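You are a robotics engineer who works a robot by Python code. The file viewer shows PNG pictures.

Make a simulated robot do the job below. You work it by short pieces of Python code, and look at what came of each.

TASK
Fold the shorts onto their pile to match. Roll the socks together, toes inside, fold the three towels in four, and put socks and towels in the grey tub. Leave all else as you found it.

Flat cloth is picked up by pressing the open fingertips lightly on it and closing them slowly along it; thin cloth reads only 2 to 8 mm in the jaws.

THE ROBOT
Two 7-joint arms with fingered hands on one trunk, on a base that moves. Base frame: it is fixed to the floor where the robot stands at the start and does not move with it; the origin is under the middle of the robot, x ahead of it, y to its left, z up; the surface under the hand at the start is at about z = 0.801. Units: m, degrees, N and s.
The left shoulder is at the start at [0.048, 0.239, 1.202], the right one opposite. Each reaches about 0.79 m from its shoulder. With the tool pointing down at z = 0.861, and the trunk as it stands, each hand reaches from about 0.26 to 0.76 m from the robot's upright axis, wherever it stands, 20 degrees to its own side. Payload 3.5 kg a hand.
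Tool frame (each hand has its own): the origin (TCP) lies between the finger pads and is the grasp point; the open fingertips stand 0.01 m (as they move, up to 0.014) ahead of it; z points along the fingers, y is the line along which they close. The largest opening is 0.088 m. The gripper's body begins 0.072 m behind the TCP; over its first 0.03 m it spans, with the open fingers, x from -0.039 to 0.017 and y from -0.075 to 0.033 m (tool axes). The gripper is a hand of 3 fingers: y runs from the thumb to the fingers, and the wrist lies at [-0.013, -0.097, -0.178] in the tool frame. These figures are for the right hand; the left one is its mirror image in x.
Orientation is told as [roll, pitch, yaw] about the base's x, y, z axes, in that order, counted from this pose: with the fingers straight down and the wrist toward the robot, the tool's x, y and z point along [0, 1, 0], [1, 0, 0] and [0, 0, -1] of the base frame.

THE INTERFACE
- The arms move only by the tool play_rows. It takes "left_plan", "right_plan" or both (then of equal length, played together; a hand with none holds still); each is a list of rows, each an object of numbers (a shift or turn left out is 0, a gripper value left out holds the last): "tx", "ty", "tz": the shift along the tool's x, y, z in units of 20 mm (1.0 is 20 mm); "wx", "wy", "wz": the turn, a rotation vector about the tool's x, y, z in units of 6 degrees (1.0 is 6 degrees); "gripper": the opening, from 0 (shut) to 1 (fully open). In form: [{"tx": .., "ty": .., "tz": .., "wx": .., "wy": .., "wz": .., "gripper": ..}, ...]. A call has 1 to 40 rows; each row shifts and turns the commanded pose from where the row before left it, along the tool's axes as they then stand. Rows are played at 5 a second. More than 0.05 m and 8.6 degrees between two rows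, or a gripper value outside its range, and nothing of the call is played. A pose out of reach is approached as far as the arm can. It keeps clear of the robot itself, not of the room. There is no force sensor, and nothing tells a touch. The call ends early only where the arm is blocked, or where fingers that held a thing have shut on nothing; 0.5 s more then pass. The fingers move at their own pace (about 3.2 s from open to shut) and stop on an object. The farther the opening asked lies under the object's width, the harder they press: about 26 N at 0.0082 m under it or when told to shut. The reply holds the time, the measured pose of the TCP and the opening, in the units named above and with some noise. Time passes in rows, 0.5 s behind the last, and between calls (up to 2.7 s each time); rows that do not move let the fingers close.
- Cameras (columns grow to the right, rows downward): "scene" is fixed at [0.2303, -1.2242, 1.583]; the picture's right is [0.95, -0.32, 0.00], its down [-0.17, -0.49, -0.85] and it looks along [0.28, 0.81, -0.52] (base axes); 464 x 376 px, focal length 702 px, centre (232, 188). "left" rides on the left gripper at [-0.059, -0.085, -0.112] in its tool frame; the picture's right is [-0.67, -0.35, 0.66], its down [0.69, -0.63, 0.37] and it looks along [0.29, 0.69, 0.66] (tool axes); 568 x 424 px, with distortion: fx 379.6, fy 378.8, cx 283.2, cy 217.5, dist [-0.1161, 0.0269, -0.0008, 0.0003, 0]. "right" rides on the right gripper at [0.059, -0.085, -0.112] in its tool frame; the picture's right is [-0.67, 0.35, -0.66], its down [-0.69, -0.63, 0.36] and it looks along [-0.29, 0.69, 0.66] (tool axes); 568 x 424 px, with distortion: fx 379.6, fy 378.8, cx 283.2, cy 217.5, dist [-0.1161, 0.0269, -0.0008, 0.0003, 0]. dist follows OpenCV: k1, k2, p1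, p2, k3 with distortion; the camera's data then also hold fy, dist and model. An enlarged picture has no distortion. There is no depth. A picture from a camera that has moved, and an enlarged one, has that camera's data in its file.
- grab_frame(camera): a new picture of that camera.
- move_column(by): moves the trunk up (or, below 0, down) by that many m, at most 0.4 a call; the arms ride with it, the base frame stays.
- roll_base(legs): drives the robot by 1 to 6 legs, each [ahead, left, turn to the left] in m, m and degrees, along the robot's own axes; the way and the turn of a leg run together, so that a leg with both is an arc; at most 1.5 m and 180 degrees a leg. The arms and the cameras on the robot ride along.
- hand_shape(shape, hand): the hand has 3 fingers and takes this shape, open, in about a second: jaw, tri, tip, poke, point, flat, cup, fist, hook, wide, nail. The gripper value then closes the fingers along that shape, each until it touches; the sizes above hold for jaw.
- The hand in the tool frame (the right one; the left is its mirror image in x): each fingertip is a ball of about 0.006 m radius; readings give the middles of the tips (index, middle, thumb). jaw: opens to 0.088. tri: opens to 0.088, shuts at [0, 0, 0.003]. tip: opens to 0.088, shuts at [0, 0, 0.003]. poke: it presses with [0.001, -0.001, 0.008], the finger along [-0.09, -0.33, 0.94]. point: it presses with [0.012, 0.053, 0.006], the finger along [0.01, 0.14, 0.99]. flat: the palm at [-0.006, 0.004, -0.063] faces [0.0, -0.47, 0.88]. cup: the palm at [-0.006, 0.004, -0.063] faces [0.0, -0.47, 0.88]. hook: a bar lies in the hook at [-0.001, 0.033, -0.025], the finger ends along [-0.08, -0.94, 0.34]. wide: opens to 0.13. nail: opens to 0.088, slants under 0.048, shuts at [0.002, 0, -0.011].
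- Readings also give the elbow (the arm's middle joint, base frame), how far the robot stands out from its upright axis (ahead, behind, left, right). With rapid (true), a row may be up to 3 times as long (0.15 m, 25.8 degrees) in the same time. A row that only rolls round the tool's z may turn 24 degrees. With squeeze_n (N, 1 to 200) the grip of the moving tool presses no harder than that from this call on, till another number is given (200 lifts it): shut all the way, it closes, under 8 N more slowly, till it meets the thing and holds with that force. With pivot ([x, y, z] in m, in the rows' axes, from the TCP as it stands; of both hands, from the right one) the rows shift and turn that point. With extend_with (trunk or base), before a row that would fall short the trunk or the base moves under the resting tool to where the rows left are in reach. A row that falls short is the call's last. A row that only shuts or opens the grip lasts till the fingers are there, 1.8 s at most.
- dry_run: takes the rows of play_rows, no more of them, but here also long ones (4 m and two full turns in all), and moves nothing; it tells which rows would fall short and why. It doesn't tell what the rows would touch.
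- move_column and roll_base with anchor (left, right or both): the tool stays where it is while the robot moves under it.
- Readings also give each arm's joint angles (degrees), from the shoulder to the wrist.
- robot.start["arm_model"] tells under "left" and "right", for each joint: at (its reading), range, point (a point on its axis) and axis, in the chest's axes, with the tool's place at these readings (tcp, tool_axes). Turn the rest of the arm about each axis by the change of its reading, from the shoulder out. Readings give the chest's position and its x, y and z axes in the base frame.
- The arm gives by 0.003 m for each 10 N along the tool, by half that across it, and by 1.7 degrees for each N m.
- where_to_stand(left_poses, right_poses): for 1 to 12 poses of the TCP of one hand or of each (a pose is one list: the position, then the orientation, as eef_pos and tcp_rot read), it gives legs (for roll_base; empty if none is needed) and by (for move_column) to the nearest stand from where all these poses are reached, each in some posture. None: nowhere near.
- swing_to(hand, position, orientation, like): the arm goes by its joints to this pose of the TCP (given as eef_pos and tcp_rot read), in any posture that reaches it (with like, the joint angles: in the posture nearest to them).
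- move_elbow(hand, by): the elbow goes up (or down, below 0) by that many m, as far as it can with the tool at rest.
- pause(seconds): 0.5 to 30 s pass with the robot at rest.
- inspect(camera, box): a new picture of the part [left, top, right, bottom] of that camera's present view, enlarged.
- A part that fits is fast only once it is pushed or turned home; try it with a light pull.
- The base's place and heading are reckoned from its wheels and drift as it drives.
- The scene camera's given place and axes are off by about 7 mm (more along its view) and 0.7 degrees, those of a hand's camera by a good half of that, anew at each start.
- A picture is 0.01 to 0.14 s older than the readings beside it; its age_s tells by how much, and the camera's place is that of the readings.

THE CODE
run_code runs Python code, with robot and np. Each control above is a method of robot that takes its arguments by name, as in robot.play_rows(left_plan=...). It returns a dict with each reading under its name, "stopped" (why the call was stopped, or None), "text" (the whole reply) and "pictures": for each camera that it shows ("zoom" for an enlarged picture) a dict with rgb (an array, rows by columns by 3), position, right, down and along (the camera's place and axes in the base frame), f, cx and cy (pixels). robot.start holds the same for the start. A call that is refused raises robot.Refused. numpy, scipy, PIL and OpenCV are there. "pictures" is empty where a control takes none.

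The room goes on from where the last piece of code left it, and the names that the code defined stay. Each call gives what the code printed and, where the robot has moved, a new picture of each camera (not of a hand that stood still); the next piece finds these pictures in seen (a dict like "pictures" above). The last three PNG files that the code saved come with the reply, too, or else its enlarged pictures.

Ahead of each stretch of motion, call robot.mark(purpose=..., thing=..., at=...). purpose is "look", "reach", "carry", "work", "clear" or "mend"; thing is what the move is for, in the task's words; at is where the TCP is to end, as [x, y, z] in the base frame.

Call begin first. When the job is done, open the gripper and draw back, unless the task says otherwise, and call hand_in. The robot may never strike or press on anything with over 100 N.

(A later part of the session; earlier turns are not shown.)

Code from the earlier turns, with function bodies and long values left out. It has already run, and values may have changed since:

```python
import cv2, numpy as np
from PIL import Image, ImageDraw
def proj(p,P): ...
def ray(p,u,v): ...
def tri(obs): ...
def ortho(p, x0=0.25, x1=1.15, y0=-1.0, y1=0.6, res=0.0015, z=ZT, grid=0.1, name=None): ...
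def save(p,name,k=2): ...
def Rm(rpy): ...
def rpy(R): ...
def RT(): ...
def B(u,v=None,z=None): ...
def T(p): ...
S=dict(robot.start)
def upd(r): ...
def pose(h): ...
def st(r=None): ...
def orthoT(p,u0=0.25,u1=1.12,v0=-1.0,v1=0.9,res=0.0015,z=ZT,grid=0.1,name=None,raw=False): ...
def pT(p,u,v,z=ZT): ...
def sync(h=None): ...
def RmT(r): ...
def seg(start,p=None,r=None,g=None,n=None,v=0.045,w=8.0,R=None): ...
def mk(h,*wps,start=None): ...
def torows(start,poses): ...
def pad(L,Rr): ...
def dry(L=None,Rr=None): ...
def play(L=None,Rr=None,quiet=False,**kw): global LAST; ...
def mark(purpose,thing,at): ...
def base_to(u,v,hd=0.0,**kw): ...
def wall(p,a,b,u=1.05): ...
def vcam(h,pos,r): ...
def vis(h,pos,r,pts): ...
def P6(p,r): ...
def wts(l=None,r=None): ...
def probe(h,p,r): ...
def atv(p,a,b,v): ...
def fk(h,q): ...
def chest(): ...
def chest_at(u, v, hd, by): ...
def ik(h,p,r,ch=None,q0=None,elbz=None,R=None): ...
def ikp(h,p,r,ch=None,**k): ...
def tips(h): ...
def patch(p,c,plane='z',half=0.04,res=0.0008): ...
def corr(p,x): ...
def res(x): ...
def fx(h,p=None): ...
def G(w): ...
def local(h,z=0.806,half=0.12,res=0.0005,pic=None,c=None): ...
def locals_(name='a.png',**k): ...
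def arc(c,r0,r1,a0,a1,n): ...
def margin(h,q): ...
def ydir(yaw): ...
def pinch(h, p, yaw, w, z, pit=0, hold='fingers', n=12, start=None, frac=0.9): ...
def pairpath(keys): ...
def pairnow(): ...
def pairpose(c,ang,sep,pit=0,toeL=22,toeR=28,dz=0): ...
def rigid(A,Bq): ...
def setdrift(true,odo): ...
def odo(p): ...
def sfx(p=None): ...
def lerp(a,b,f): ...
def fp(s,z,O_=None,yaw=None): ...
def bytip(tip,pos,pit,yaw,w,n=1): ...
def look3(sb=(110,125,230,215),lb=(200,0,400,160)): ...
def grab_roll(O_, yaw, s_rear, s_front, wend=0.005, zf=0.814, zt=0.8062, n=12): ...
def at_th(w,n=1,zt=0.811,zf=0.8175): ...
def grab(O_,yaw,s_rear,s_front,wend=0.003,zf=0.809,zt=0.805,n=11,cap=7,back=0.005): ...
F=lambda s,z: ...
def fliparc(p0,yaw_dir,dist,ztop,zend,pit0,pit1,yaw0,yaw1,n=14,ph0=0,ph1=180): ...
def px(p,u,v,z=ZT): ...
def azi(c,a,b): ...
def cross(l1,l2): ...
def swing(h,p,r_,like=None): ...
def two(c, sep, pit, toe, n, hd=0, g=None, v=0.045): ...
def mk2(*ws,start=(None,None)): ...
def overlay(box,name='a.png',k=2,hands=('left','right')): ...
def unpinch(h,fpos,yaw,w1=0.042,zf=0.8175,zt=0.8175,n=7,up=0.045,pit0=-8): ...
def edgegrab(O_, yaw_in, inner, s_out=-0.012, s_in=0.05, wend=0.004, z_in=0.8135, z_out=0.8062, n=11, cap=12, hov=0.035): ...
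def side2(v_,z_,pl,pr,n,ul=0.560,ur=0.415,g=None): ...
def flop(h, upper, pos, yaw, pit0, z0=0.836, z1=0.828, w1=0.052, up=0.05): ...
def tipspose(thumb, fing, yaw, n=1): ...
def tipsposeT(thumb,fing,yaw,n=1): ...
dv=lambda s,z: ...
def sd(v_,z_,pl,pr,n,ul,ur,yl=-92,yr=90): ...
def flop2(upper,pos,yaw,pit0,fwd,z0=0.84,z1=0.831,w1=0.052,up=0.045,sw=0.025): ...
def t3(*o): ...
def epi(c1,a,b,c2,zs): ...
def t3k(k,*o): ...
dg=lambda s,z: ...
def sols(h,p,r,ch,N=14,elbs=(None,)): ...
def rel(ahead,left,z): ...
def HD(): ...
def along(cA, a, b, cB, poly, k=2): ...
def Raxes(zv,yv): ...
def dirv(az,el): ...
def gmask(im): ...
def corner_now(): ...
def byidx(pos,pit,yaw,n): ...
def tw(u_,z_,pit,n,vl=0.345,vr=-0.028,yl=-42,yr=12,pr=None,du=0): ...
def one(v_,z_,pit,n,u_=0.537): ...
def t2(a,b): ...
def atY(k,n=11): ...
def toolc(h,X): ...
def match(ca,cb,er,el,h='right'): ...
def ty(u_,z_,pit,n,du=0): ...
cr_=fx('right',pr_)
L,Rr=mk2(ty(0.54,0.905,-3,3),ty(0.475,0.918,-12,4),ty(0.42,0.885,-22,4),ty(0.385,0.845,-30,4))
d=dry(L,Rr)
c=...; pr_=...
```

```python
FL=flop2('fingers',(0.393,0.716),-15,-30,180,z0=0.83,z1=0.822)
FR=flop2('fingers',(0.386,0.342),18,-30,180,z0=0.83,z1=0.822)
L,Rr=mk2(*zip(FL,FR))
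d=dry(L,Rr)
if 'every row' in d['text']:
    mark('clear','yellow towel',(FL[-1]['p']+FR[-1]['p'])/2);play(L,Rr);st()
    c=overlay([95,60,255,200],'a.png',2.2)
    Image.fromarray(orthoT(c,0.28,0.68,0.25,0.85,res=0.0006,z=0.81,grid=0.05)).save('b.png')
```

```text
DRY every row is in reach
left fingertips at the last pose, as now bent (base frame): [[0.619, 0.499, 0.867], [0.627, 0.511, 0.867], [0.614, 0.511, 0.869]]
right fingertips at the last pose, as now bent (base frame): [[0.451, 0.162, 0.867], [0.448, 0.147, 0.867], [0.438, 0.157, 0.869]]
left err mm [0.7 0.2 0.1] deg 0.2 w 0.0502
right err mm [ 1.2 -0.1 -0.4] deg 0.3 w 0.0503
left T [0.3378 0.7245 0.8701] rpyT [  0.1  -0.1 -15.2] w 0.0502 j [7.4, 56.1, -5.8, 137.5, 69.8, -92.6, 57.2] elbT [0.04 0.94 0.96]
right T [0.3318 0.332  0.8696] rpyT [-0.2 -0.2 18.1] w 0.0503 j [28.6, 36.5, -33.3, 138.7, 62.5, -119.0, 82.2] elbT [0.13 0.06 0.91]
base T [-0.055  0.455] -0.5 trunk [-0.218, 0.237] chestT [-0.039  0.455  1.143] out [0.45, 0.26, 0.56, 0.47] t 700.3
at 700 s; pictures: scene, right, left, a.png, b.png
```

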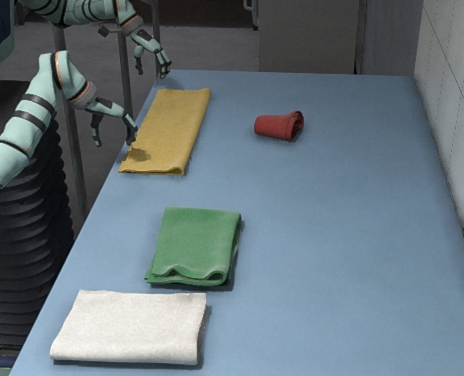

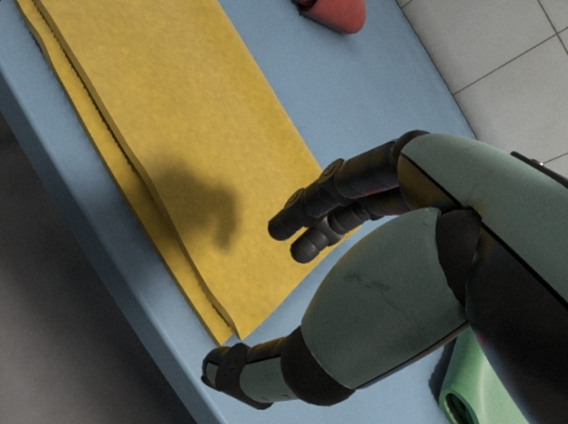

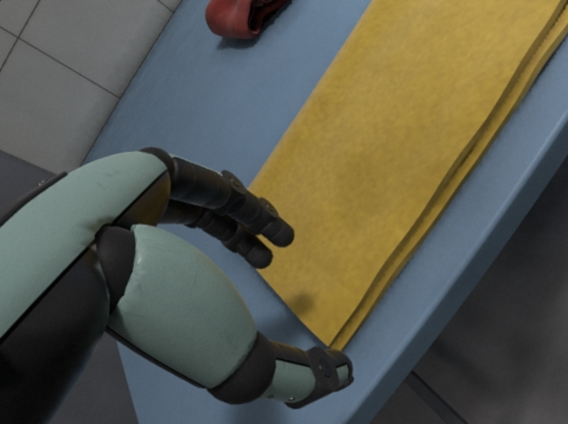

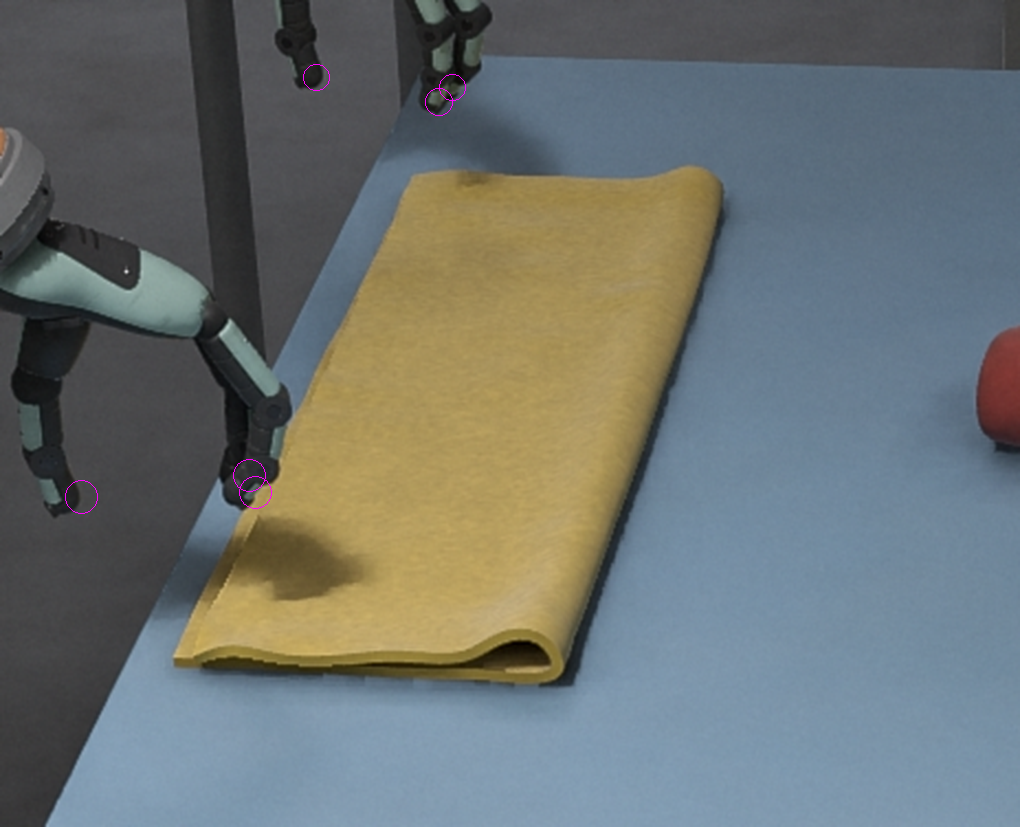

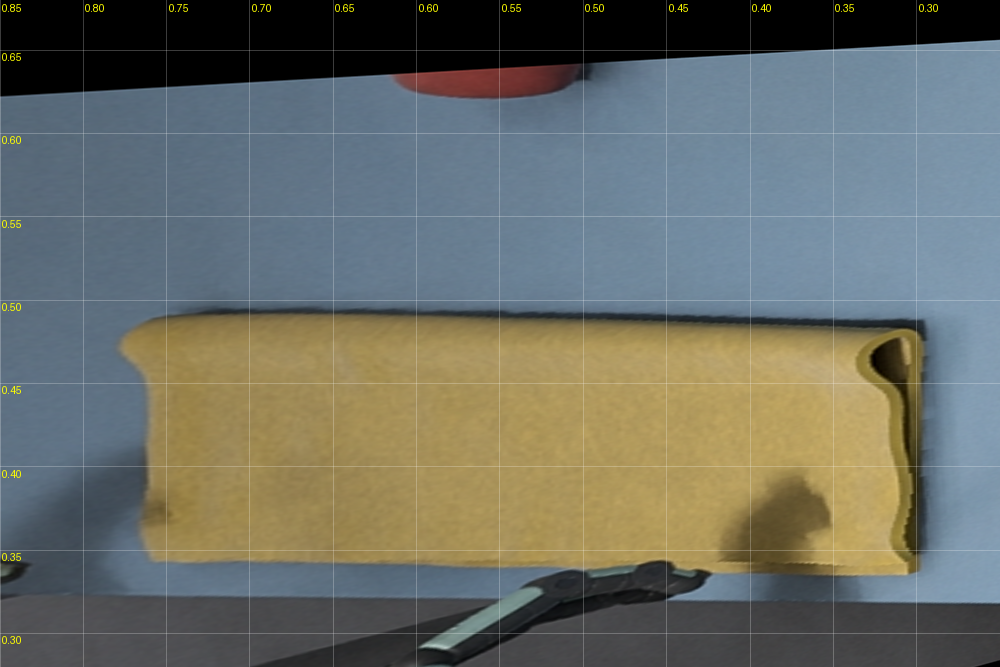

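```python
ch=chest_at(-0.045,0.47,25,-0.06)
qr=np.array([28.6, 36.5, -33.3, 138.7, 62.5, -119.0, 82.2])
for p,r in[((0.39,0.62,0.90),(0,0,70)),((0.405,0.74,0.85),(0,3,90)),((0.405,0.74,0.812),(0,5,90)),((0.405,0.56,0.99),(0,-15,90)),((0.405,0.355,0.84),(0,-37,90)),((0.41,0.51,0.815),(0,5,90))]:
    qr=ikp('right',p,r,ch,q0=qr)
print()
for bu,bv,hd,by in[(0.09,-0.42,25,-0.06),(0.09,-0.42,25,-0.12),(0.09,-0.45,30,-0.12)]:
    ch=chest_at(bu,bv,hd,by)
    for p,r in[((0.80,-0.77,1.02),(0,-5,90)),((0.80,-0.58,0.825),(0,15,90))]:
        ikp('right',p,r,ch,elbz=0.95)
```

```text
right (0.39, 0.62, 0.9) (0, 0, 70) err 0.0 0.0 q [  46.   29.  -30.  120.   77. -109.   52.] elbow [0.348 0.281 0.928]
right (0.405, 0.74, 0.85) (0, 3, 90) err 0.0 0.0 q [ 58.  12. -35.  84.  75. -94.  17.] elbow [0.343 0.388 0.947]
right (0.405, 0.74, 0.812) (0, 5, 90) err 0.0 0.0 q [ 56.  11. -37.  79.  71. -90.  13.] elbow [0.334 0.39  0.939]
right (0.405, 0.56, 0.99) (0, -15, 90) err 0.0 0.0 q [ 42.  43. -12. 125. 103. -94.  22.] elbow [0.359 0.202 0.959]
right (0.405, 0.355, 0.84) (0, -37, 90) err 0.0 0.0 q [  -1.   22.   29.  110.  134. -109.  -35.] elbow [0.139 0.153 0.855]
right (0.41, 0.51, 0.815) (0, 5, 90) err 0.0 0.0 q [  24.   16.   -4.  116.   88. -126.   10.] elbow [0.243 0.26  0.854]

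right (0.8, -0.77, 1.02) (0, -5, 90) err 14.7 4.1 q [  78.   75.  -43.   11.  162. -134.  -53.] elbow [ 0.533 -0.738  1.167]
right (0.8, -0.58, 0.825) (0, 15, 90) err 0.0 0.0 q [  56.   34.   24.   47.   76. -126.  -40.] elbow [ 0.527 -0.629  0.99 ]
right (0.8, -0.77, 1.02) (0, -5, 90) err 12.0 3.1 q [  91.   80.  -33.   11.  162. -152.  -36.] elbow [ 0.548 -0.732  1.133]
right (0.8, -0.58, 0.825) (0, 15, 90) err 0.0 0.0 q [  54.   54.   -1.   64.  112. -126.  -21.] elbow [ 0.544 -0.699  0.948]
right (0.8, -0.77, 1.02) (0, -5, 90) err 2.6 0.7 q [  85.   84.  -19.   12.  162. -162.  -25.] elbow [ 0.562 -0.744  1.13 ]
right (0.8, -0.58, 0.825) (0, 15, 90) err 0.0 0.0 q [  47.   59.    1.   69.  115. -122.  -18.] elbow [ 0.553 -0.724  0.947]
at 700 s; pictures: none, as the robot has not moved
```

```python
mark('reach','yellow towel',(0.405,0.74,0.86))
r=base_to(-0.05,0.465,25);st()
EG=edgegrab((0.408,0.755),-90,'thumb',s_out=-0.014,s_in=0.052,z_in=0.8125,hov=0.05)
Rr=mk('right',dict(p=(0.39,0.63,0.90),r=(0,0,68),n=4),{**EG[0],'n':4})
pl=T(pose('left')[0])
L=mk('left',dict(p=rel(0.42,0.30,1.0),r=(0,-15,-10),n=len(Rr)))
d=dry(L,Rr)
if 'every row' in d['text']:
    play(L,Rr);st()
    pr_=robot.grab_frame(camera='right')['pictures']['right']
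    Image.fromarray(local('right',z=0.81,half=0.11,pic=pr_)).resize((900,900)).save('b.png')
    c=overlay([95,30,255,170],'a.png',2.2)
```

```text
left T [0.1849 0.8777 0.8699] rpyT [ 0.1 -0.1 10.7] w 0.0502 j [7.4, 56.0, -5.9, 137.5, 69.7, -92.5, 57.1] elbT [-0.18  0.94  0.96]
right T [0.351  0.5224 0.8696] rpyT [-0.1 -0.2 44. ] w 0.0503 j [28.6, 36.5, -33.3, 138.7, 62.5, -119.0, 82.2] elbT [0.29 0.19 0.91]
base T [-0.049  0.464] 25.5 trunk [-0.218, 0.237] chestT [-0.036  0.471  1.143] out [0.45, 0.26, 0.56, 0.47] t 702.1
DRY every row is in reach
left fingertips at the last pose, as now bent (base frame): [[0.599, 0.717, 1.006], [0.607, 0.729, 1.006], [0.551, 0.757, 0.99]]
right fingertips at the last pose, as now bent (base frame): [[0.694, 0.52, 0.857], [0.708, 0.513, 0.857], [0.671, 0.46, 0.864]]
left err mm [0.8 0.9 0.2] deg 0.3 w 0.0502
right err mm [-0.5  0.7 -0.1] deg 0.3 w 0.0534
left T [0.2019 0.9161 1.0002] rpyT [ -0.1 -15.2 -10.1] w 0.0502 j [8.1, 63.7, 18.5, 130.7, 102.1, -79.9, 22.6] elbT [-0.19  0.97  1.01]
right T [0.4075 0.7368 0.8622] rpyT [-0.2  5.7 90. ] w 0.0534 j [61.8, 14.5, -38.5, 79.2, 78.7, -92.3, 17.5] elbT [0.35 0.39 0.98]
base T [-0.049  0.464] 25.5 trunk [-0.218, 0.237] chestT [-0.035  0.472  1.143] out [0.57, 0.26, 0.59, 0.31] t 704.1
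at 704 s; pictures: scene, right, left, b.png, a.png
```

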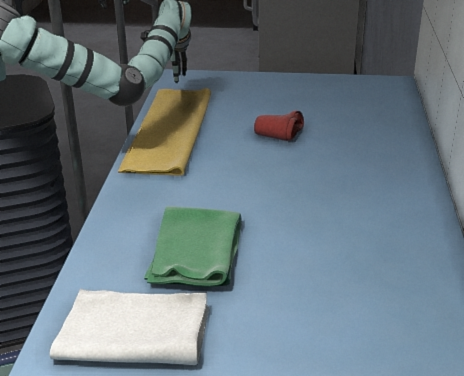

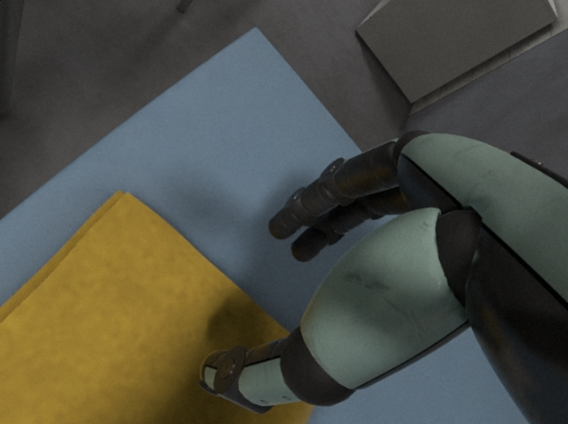

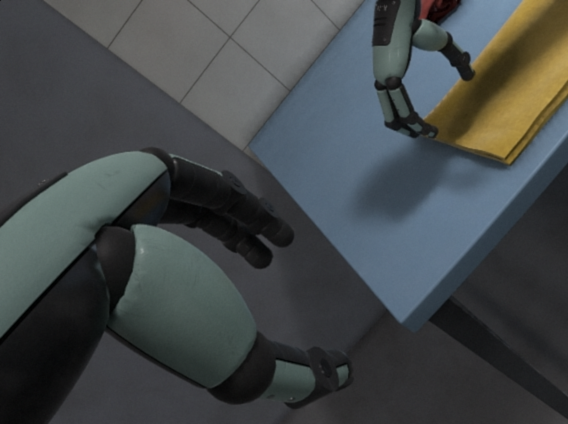

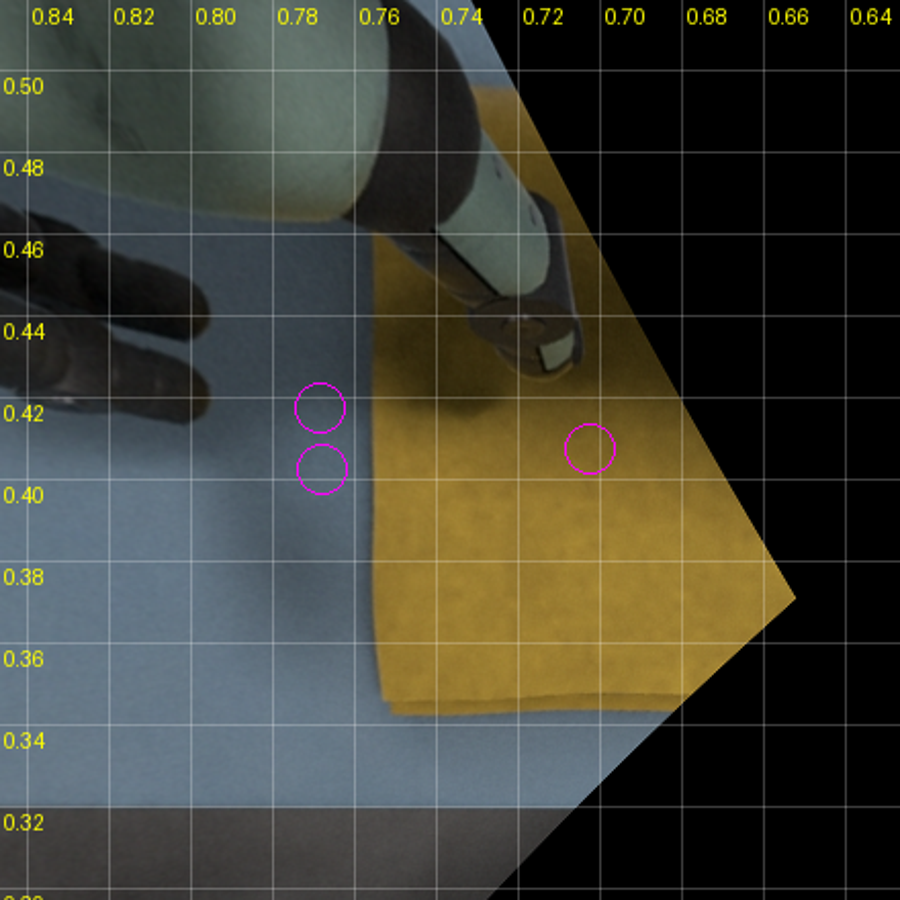

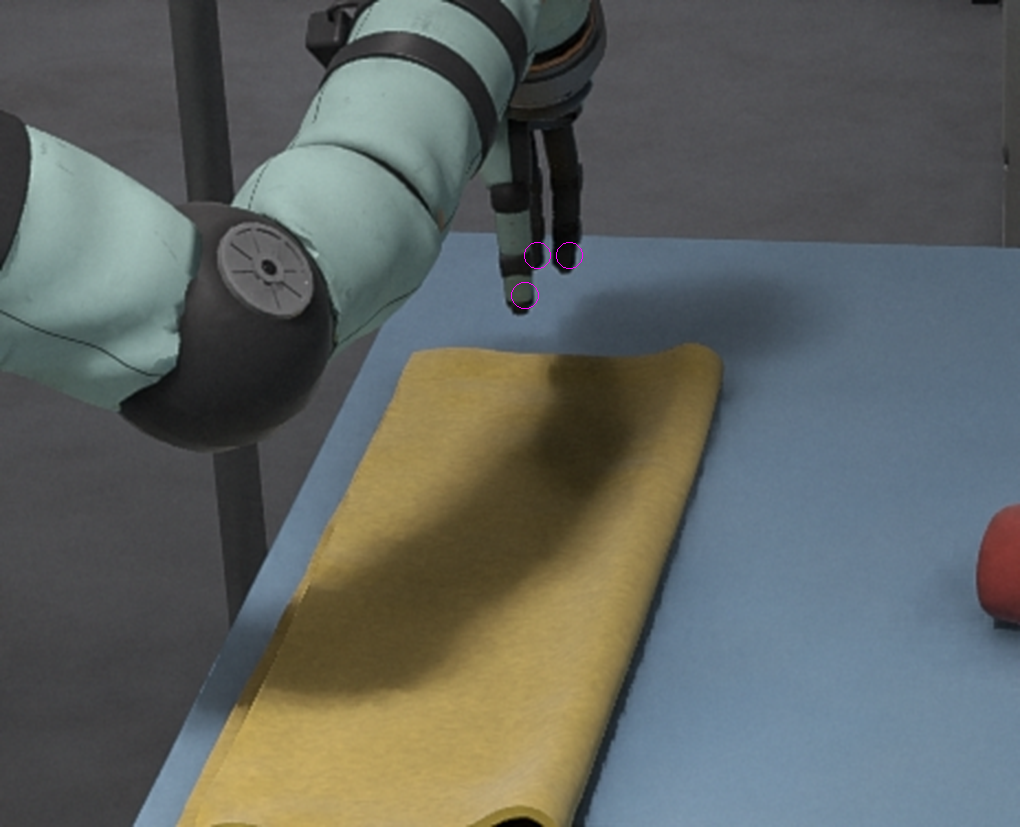

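```python
EG=edgegrab((0.407,0.7555),-90,'thumb',s_out=-0.014,s_in=0.052,z_in=0.8125,hov=0.05)
mark('reach','yellow towel',EG[1]['p'])
play(None,mk('right',*EG[1:]));print(S['right_grip_width'])
pe=EG[-2]['p'];print(pe)
mark('work','yellow towel',(0.406,0.69,0.875))
play(None,mk('right',dict(p=(0.406,0.69,0.875),r=(0,3,90),g=G(0.002),n=4)));st()
zr=robot.inspect(camera='right',box=[60,120,400,424])['pictures']['zoom'];save(zr,'r.png',2)
zl=robot.inspect(camera='left',box=[380,0,568,170])['pictures']['zoom'];save(zl,'l.png',2)
c=overlay([115,30,235,140],'a.png',2.2)
```

```text
right err mm [-0.3  1.9  1.6] deg 0.1 w 0.0127
0.0127
[0.407      0.71565262 0.81228444]
right err mm [0.3 0.  0.5] deg 0.1 w 0.0112
left T [0.2018 0.9157 1.0001] rpyT [  0.  -15.1 -10. ] w 0.0502 j [8.1, 63.7, 18.5, 130.7, 102.0, -79.9, 22.7] elbT [-0.19  0.97  1.01]
right T [0.4063 0.69   0.8755] rpyT [ 0.   2.9 90. ] w 0.0112 j [55.5, 21.4, -35.3, 92.7, 81.9, -95.6, 20.3] elbT [0.35 0.34 0.96]
base T [-0.049  0.464] 25.5 trunk [-0.218, 0.237] chestT [-0.036  0.472  1.142] out [0.54, 0.26, 0.59, 0.36] t 708.9
at 709 s; pictures: scene, right, r.png, l.png, a.png
```

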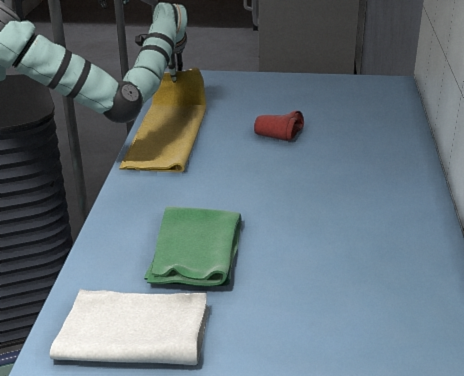

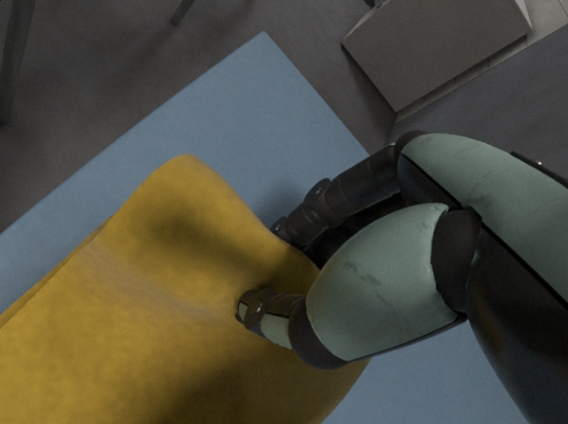

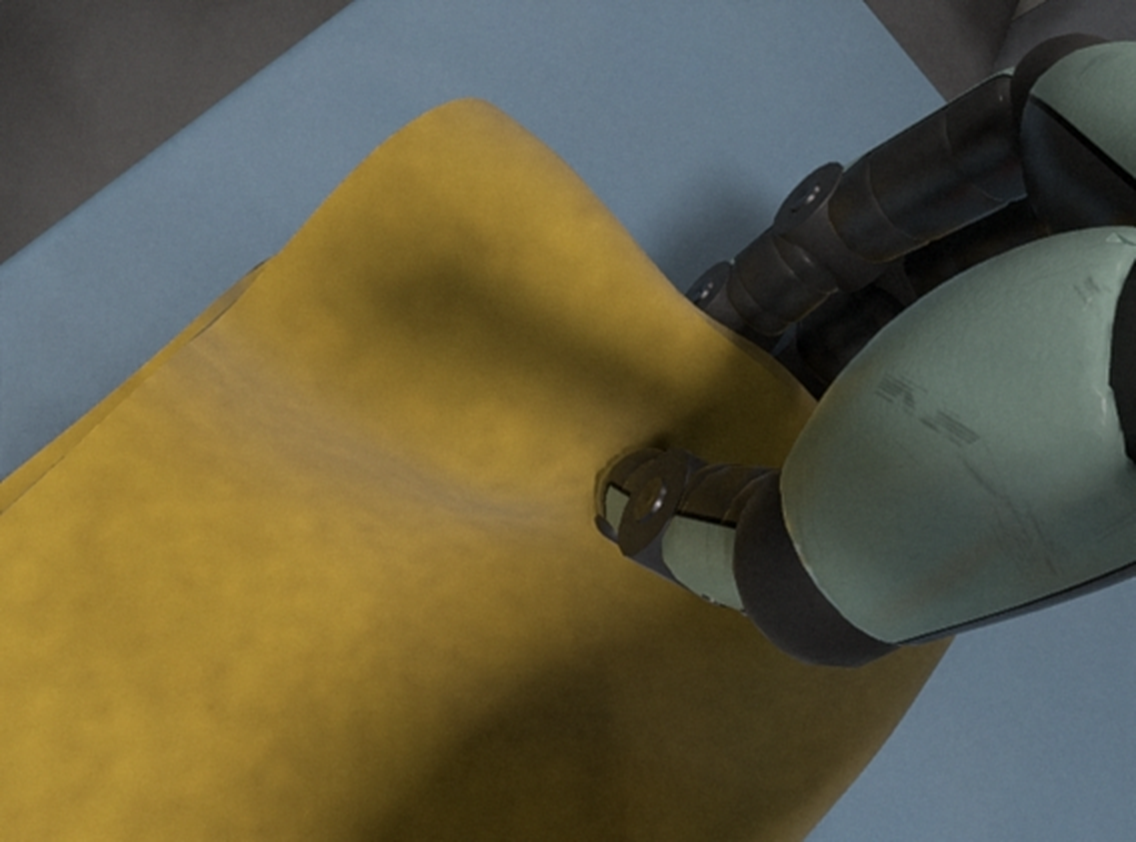

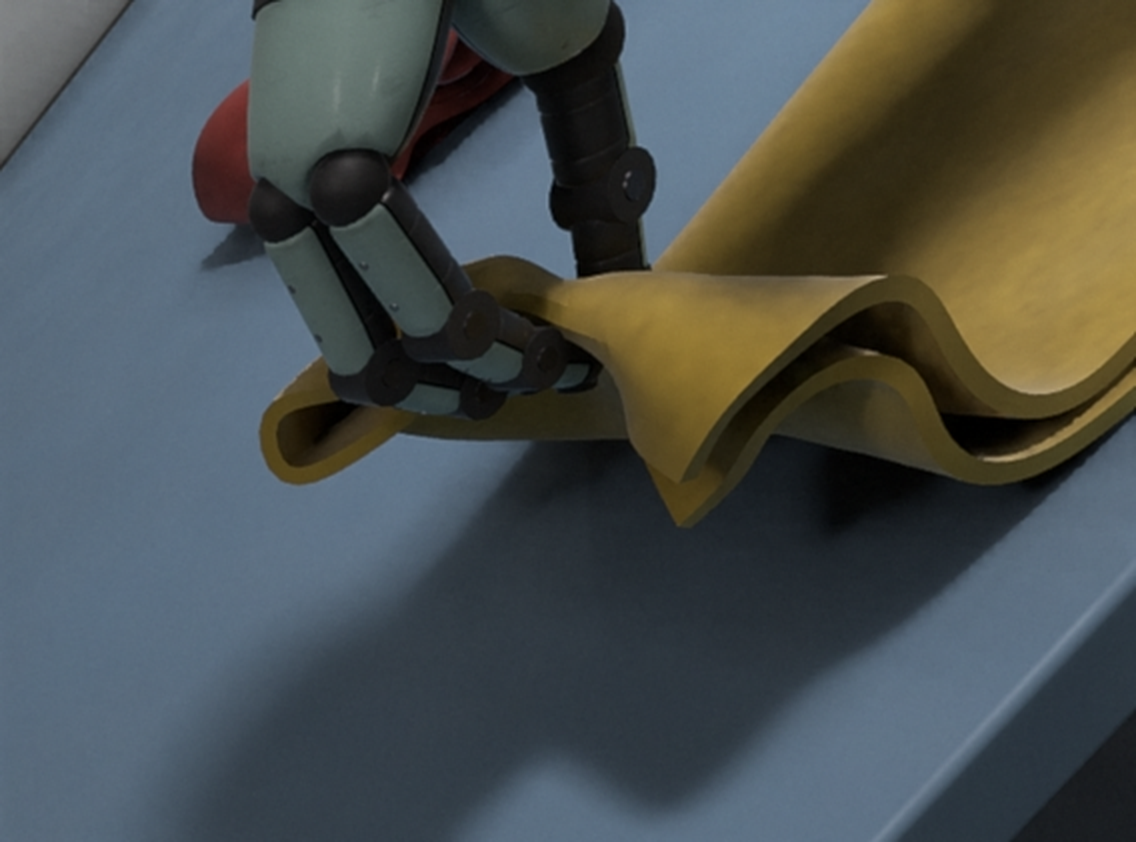

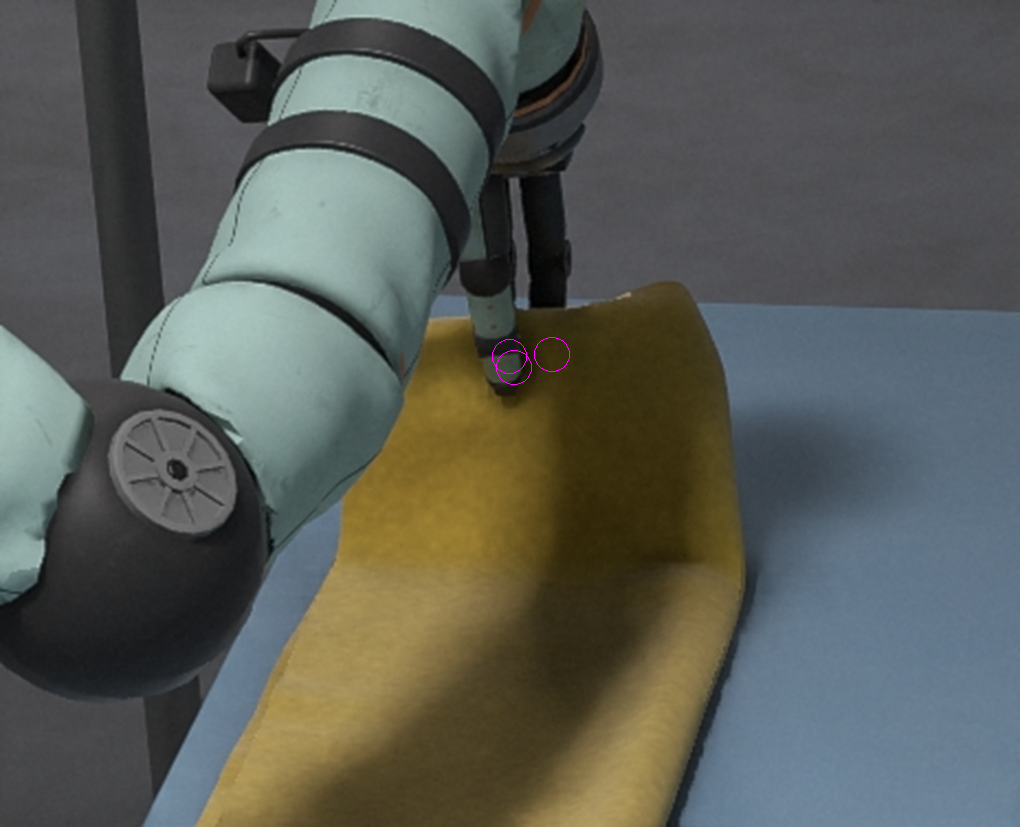

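```python
c=overlay([105,130,205,190],'a.png',2.2)
Image.fromarray(orthoT(c,0.28,0.56,0.26,0.5,res=0.0004,z=0.806,grid=0.02)).save('b.png')
def oy(v_,z_,pit,n,u_=0.404): return dict(p=(u_,v_,z_),r=(0,pit,90),n=n)
P=mk('right',oy(0.64,0.95,-5,4),oy(0.565,0.99,-15,4),oy(0.48,0.965,-25,4),oy(0.42,0.90,-33,4))
d=dry(None,P)
if 'every row' in d['text']:
    mark('work','yellow towel',(0.404,0.42,0.90));play(None,P);st()
    c=overlay([95,70,235,190],'a.png',2.2)
    pr_=robot.grab_frame(camera='right')['pictures']['right'];save(pr_,'r.png',2)
```

```text
DRY every row is in reach
right fingertips at the last pose, as now bent (base frame): [[0.545, 0.217, 0.903], [0.559, 0.211, 0.904], [0.543, 0.2, 0.895]]
right err mm [-0.5 -0.3  0.4] deg 0.3 w 0.0103
left T [0.2018 0.9153 1.0003] rpyT [  0.  -15.1 -10. ] w 0.0502 j [8.1, 63.6, 18.3, 130.6, 101.8, -79.9, 22.6] elbT [-0.19  0.97  1.01]
right T [0.4035 0.4197 0.9004] rpyT [  0.1 -33.2  89.8] w 0.0103 j [2.3, 32.7, 15.9, 120.1, 120.5, -87.9, -26.8] elbT [0.18 0.12 0.88]
base T [-0.049  0.464] 25.5 trunk [-0.218, 0.237] chestT [-0.036  0.471  1.143] out [0.47, 0.26, 0.59, 0.48] t 712.8
at 713 s; pictures: scene, right, b.png, a.png, r.png
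```

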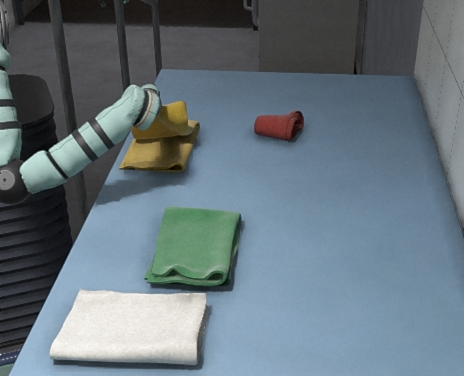

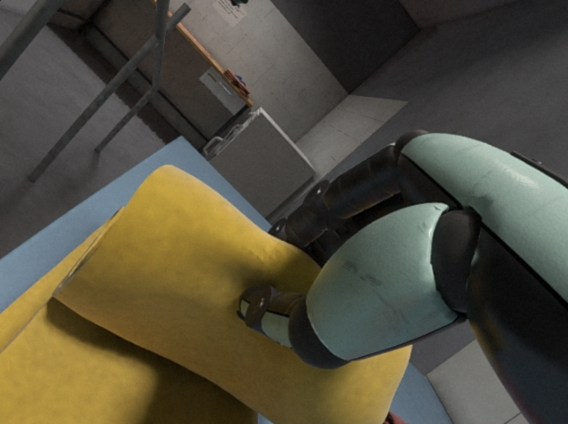

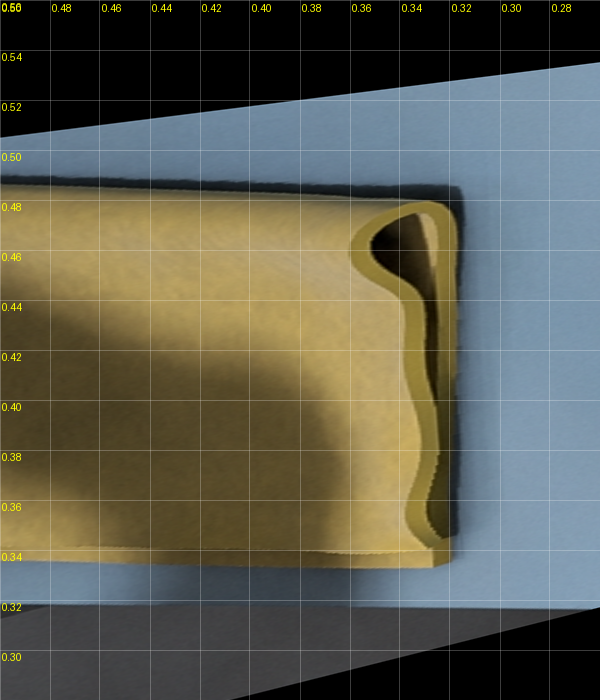

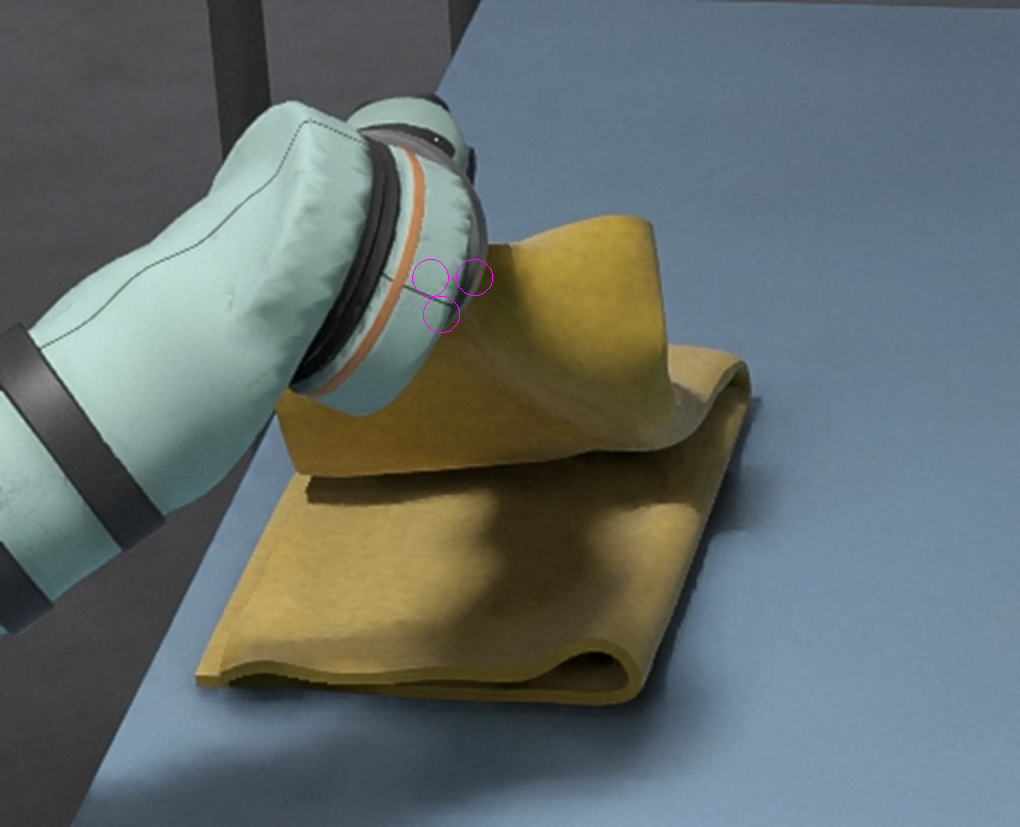

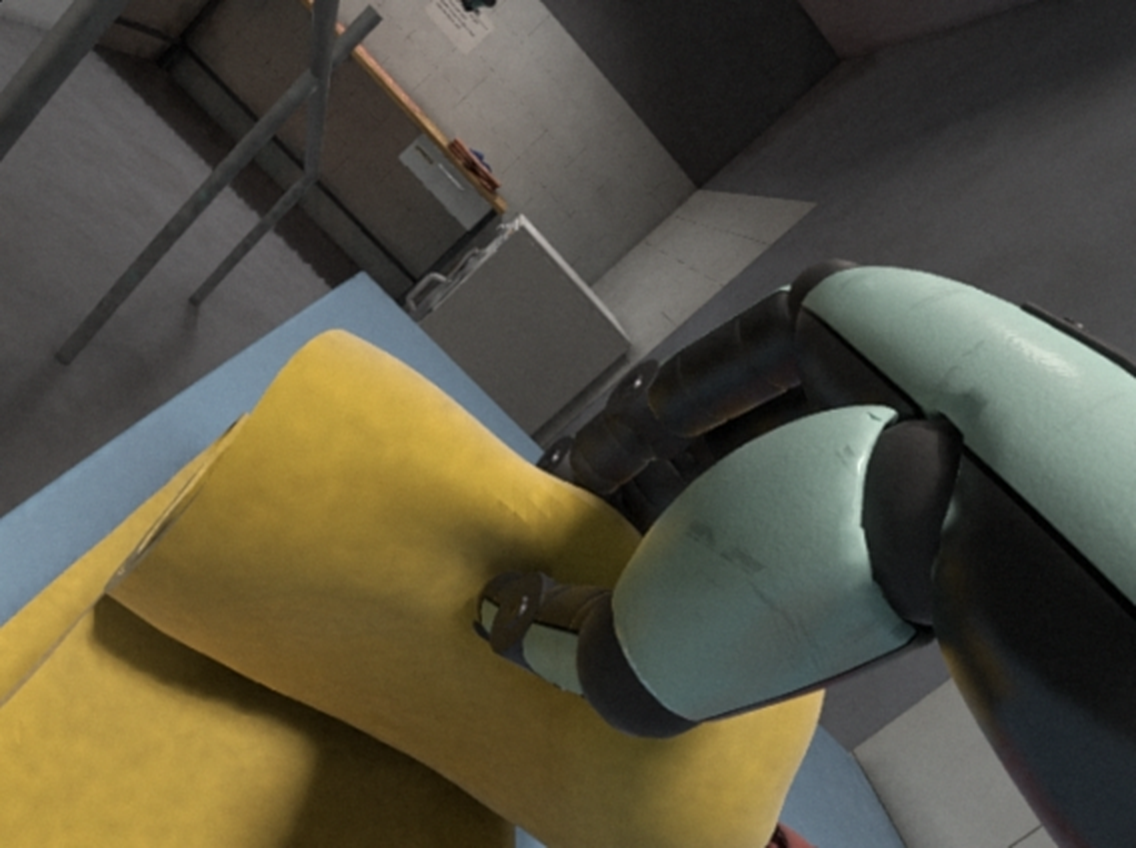

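```python
P=mk('right',oy(0.392,0.868,-37,3,0.401),oy(0.376,0.848,-40,3,0.400))
d=dry(None,P)
if 'every row' in d['text']:
    mark('work','yellow towel',(0.40,0.376,0.848));play(None,P);st()
    c=overlay([105,95,215,190],'a.png',2.2)
    pl_=robot.grab_frame(camera='left')['pictures']['left'];save(pl_,'l.png',2)
    pr_=robot.grab_frame(camera='right')['pictures']['right'];save(pr_,'r.png',2)
```

```text
DRY every row is in reach
right fingertips at the last pose, as now bent (base frame): [[0.523, 0.178, 0.852], [0.536, 0.172, 0.852], [0.521, 0.163, 0.843]]
right err mm [ 0.  -0.1 -0.1] deg 0.4 w 0.0101
left T [0.2017 0.9152 1.0002] rpyT [  0.  -15.1 -10. ] w 0.0502 j [8.2, 63.7, 18.4, 130.6, 101.9, -79.9, 22.7] elbT [-0.19  0.97  1.01]
right T [0.4    0.3759 0.8479] rpyT [ -0.2 -39.7  89.9] w 0.0101 j [-4.0, 27.1, 20.8, 109.6, 131.5, -93.5, -43.8] elbT [0.13 0.12 0.87]
base T [-0.049  0.464] 25.5 trunk [-0.218, 0.237] chestT [-0.036  0.471  1.143] out [0.47, 0.26, 0.59, 0.5] t 714.4
at 717 s; pictures: scene, right, a.png, l.png, r.png
```

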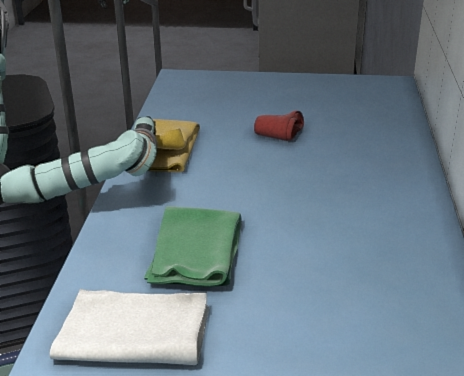

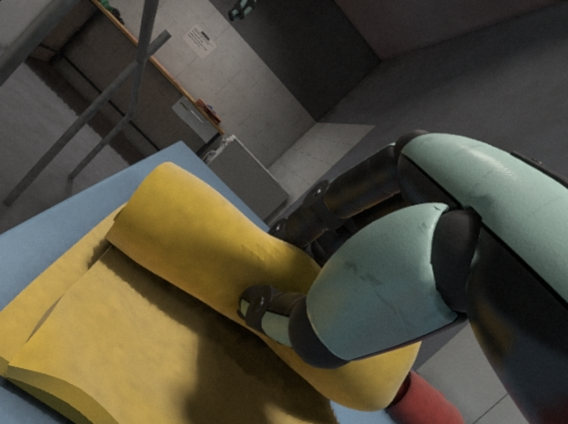

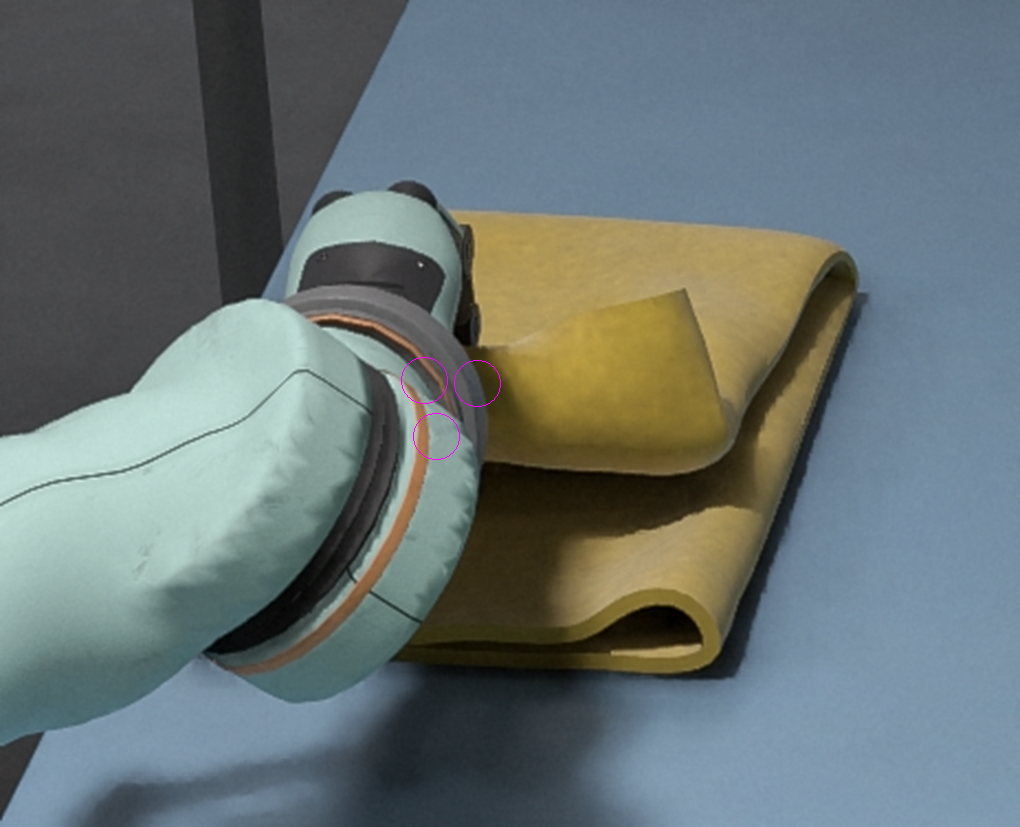

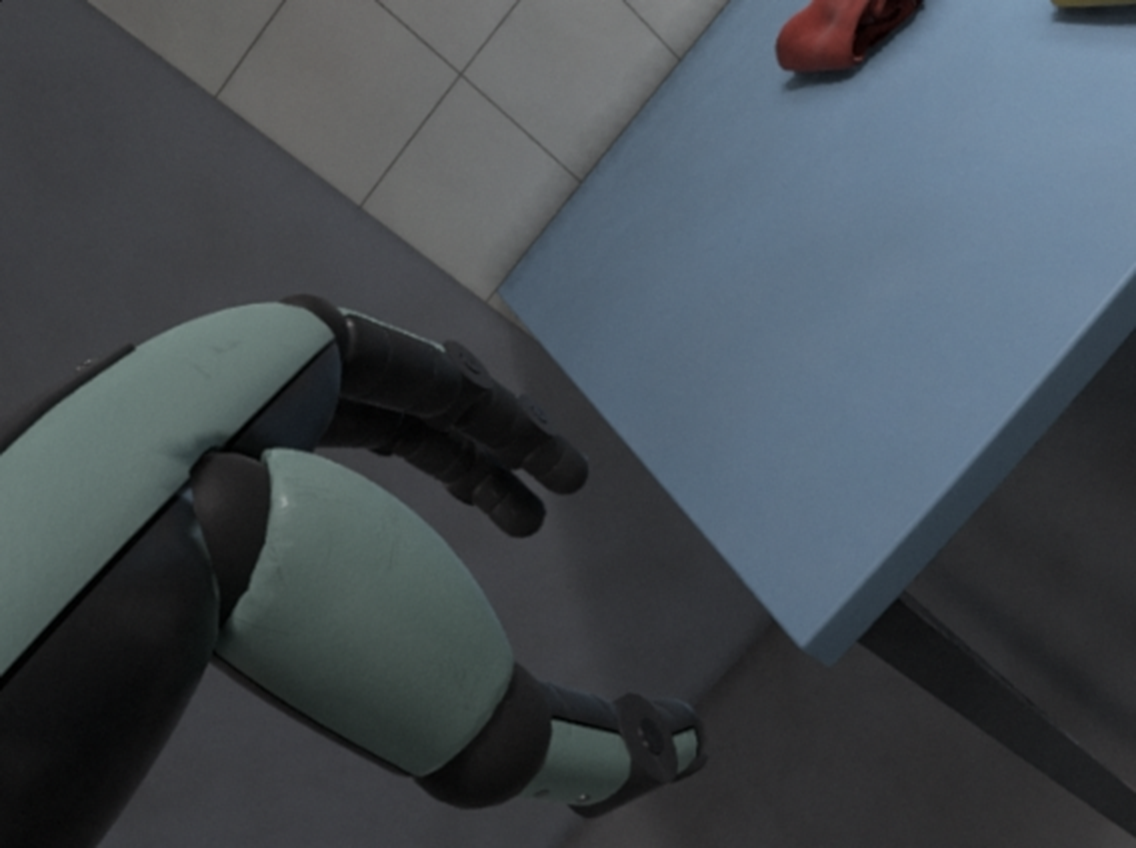

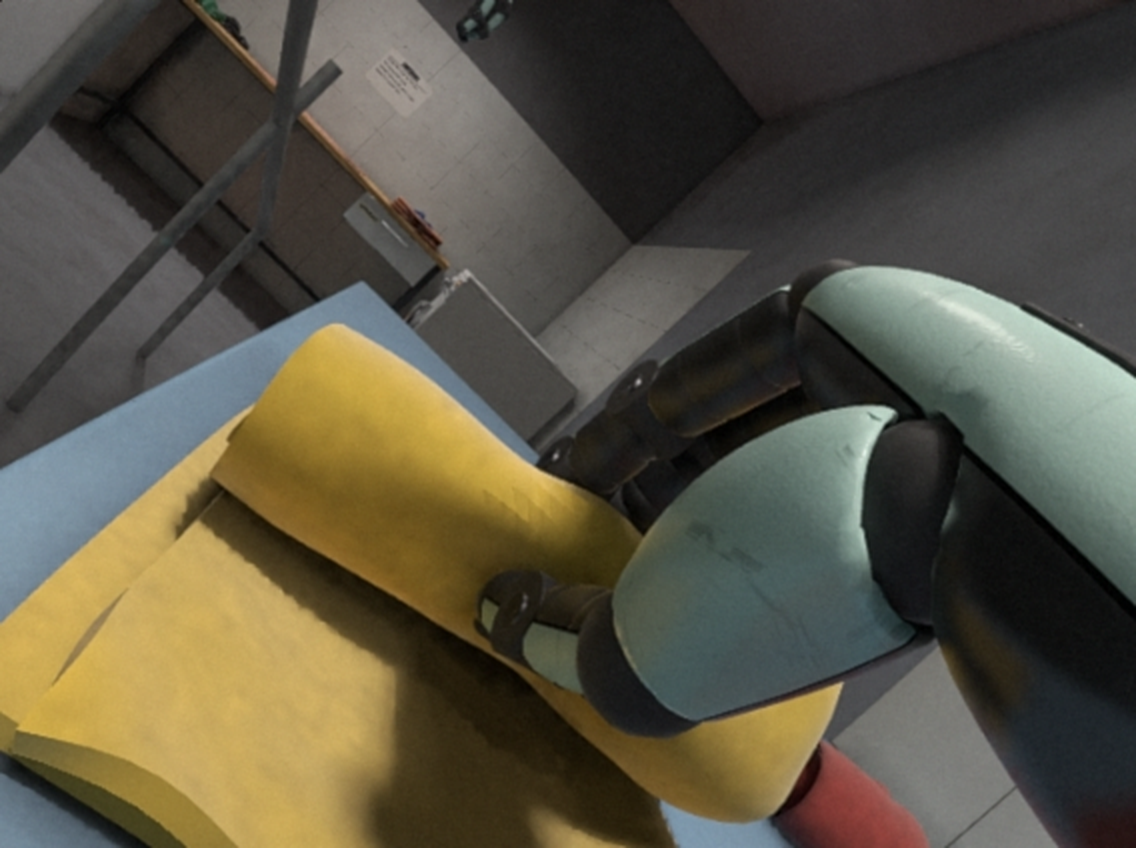

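```python
FR=flop2('fingers',(0.400,0.378),90,-40,-90,z0=0.84,z1=0.831,sw=0.028)
P=mk('right',*FR[:5])
d=dry(None,P)
if 'every row' in d['text']:
    mark('work','yellow towel',FR[4]['p']);play(None,P);st()
    c=overlay([105,95,215,190],'a.png',2.2)
    pr_=robot.grab_frame(camera='right')['pictures']['right'];save(pr_,'r.png',2)
```

```text
DRY every row is in reach
right fingertips at the last pose, as now bent (base frame): [[0.498, 0.126, 0.831], [0.511, 0.12, 0.831], [0.495, 0.109, 0.833]]
right err mm [-0.1  0.5  0.3] deg 0.1 w 0.053
left T [0.2018 0.9153 1.0002] rpyT [  0.  -15.1 -10. ] w 0.0502 j [8.1, 63.6, 18.3, 130.6, 101.8, -79.9, 22.7] elbT [-0.19  0.97  1.01]
right T [0.3999 0.3185 0.8343] rpyT [ 0.1  0.1 90. ] w 0.053 j [-3.3, 49.0, 12.2, 121.4, 110.7, -98.5, -16.1] elbT [0.19 0.06 0.94]
base T [-0.049  0.464] 25.5 trunk [-0.218, 0.237] chestT [-0.036  0.471  1.143] out [0.47, 0.26, 0.59, 0.54] t 721.7
at 722 s; pictures: scene, right, a.png, r.png
```

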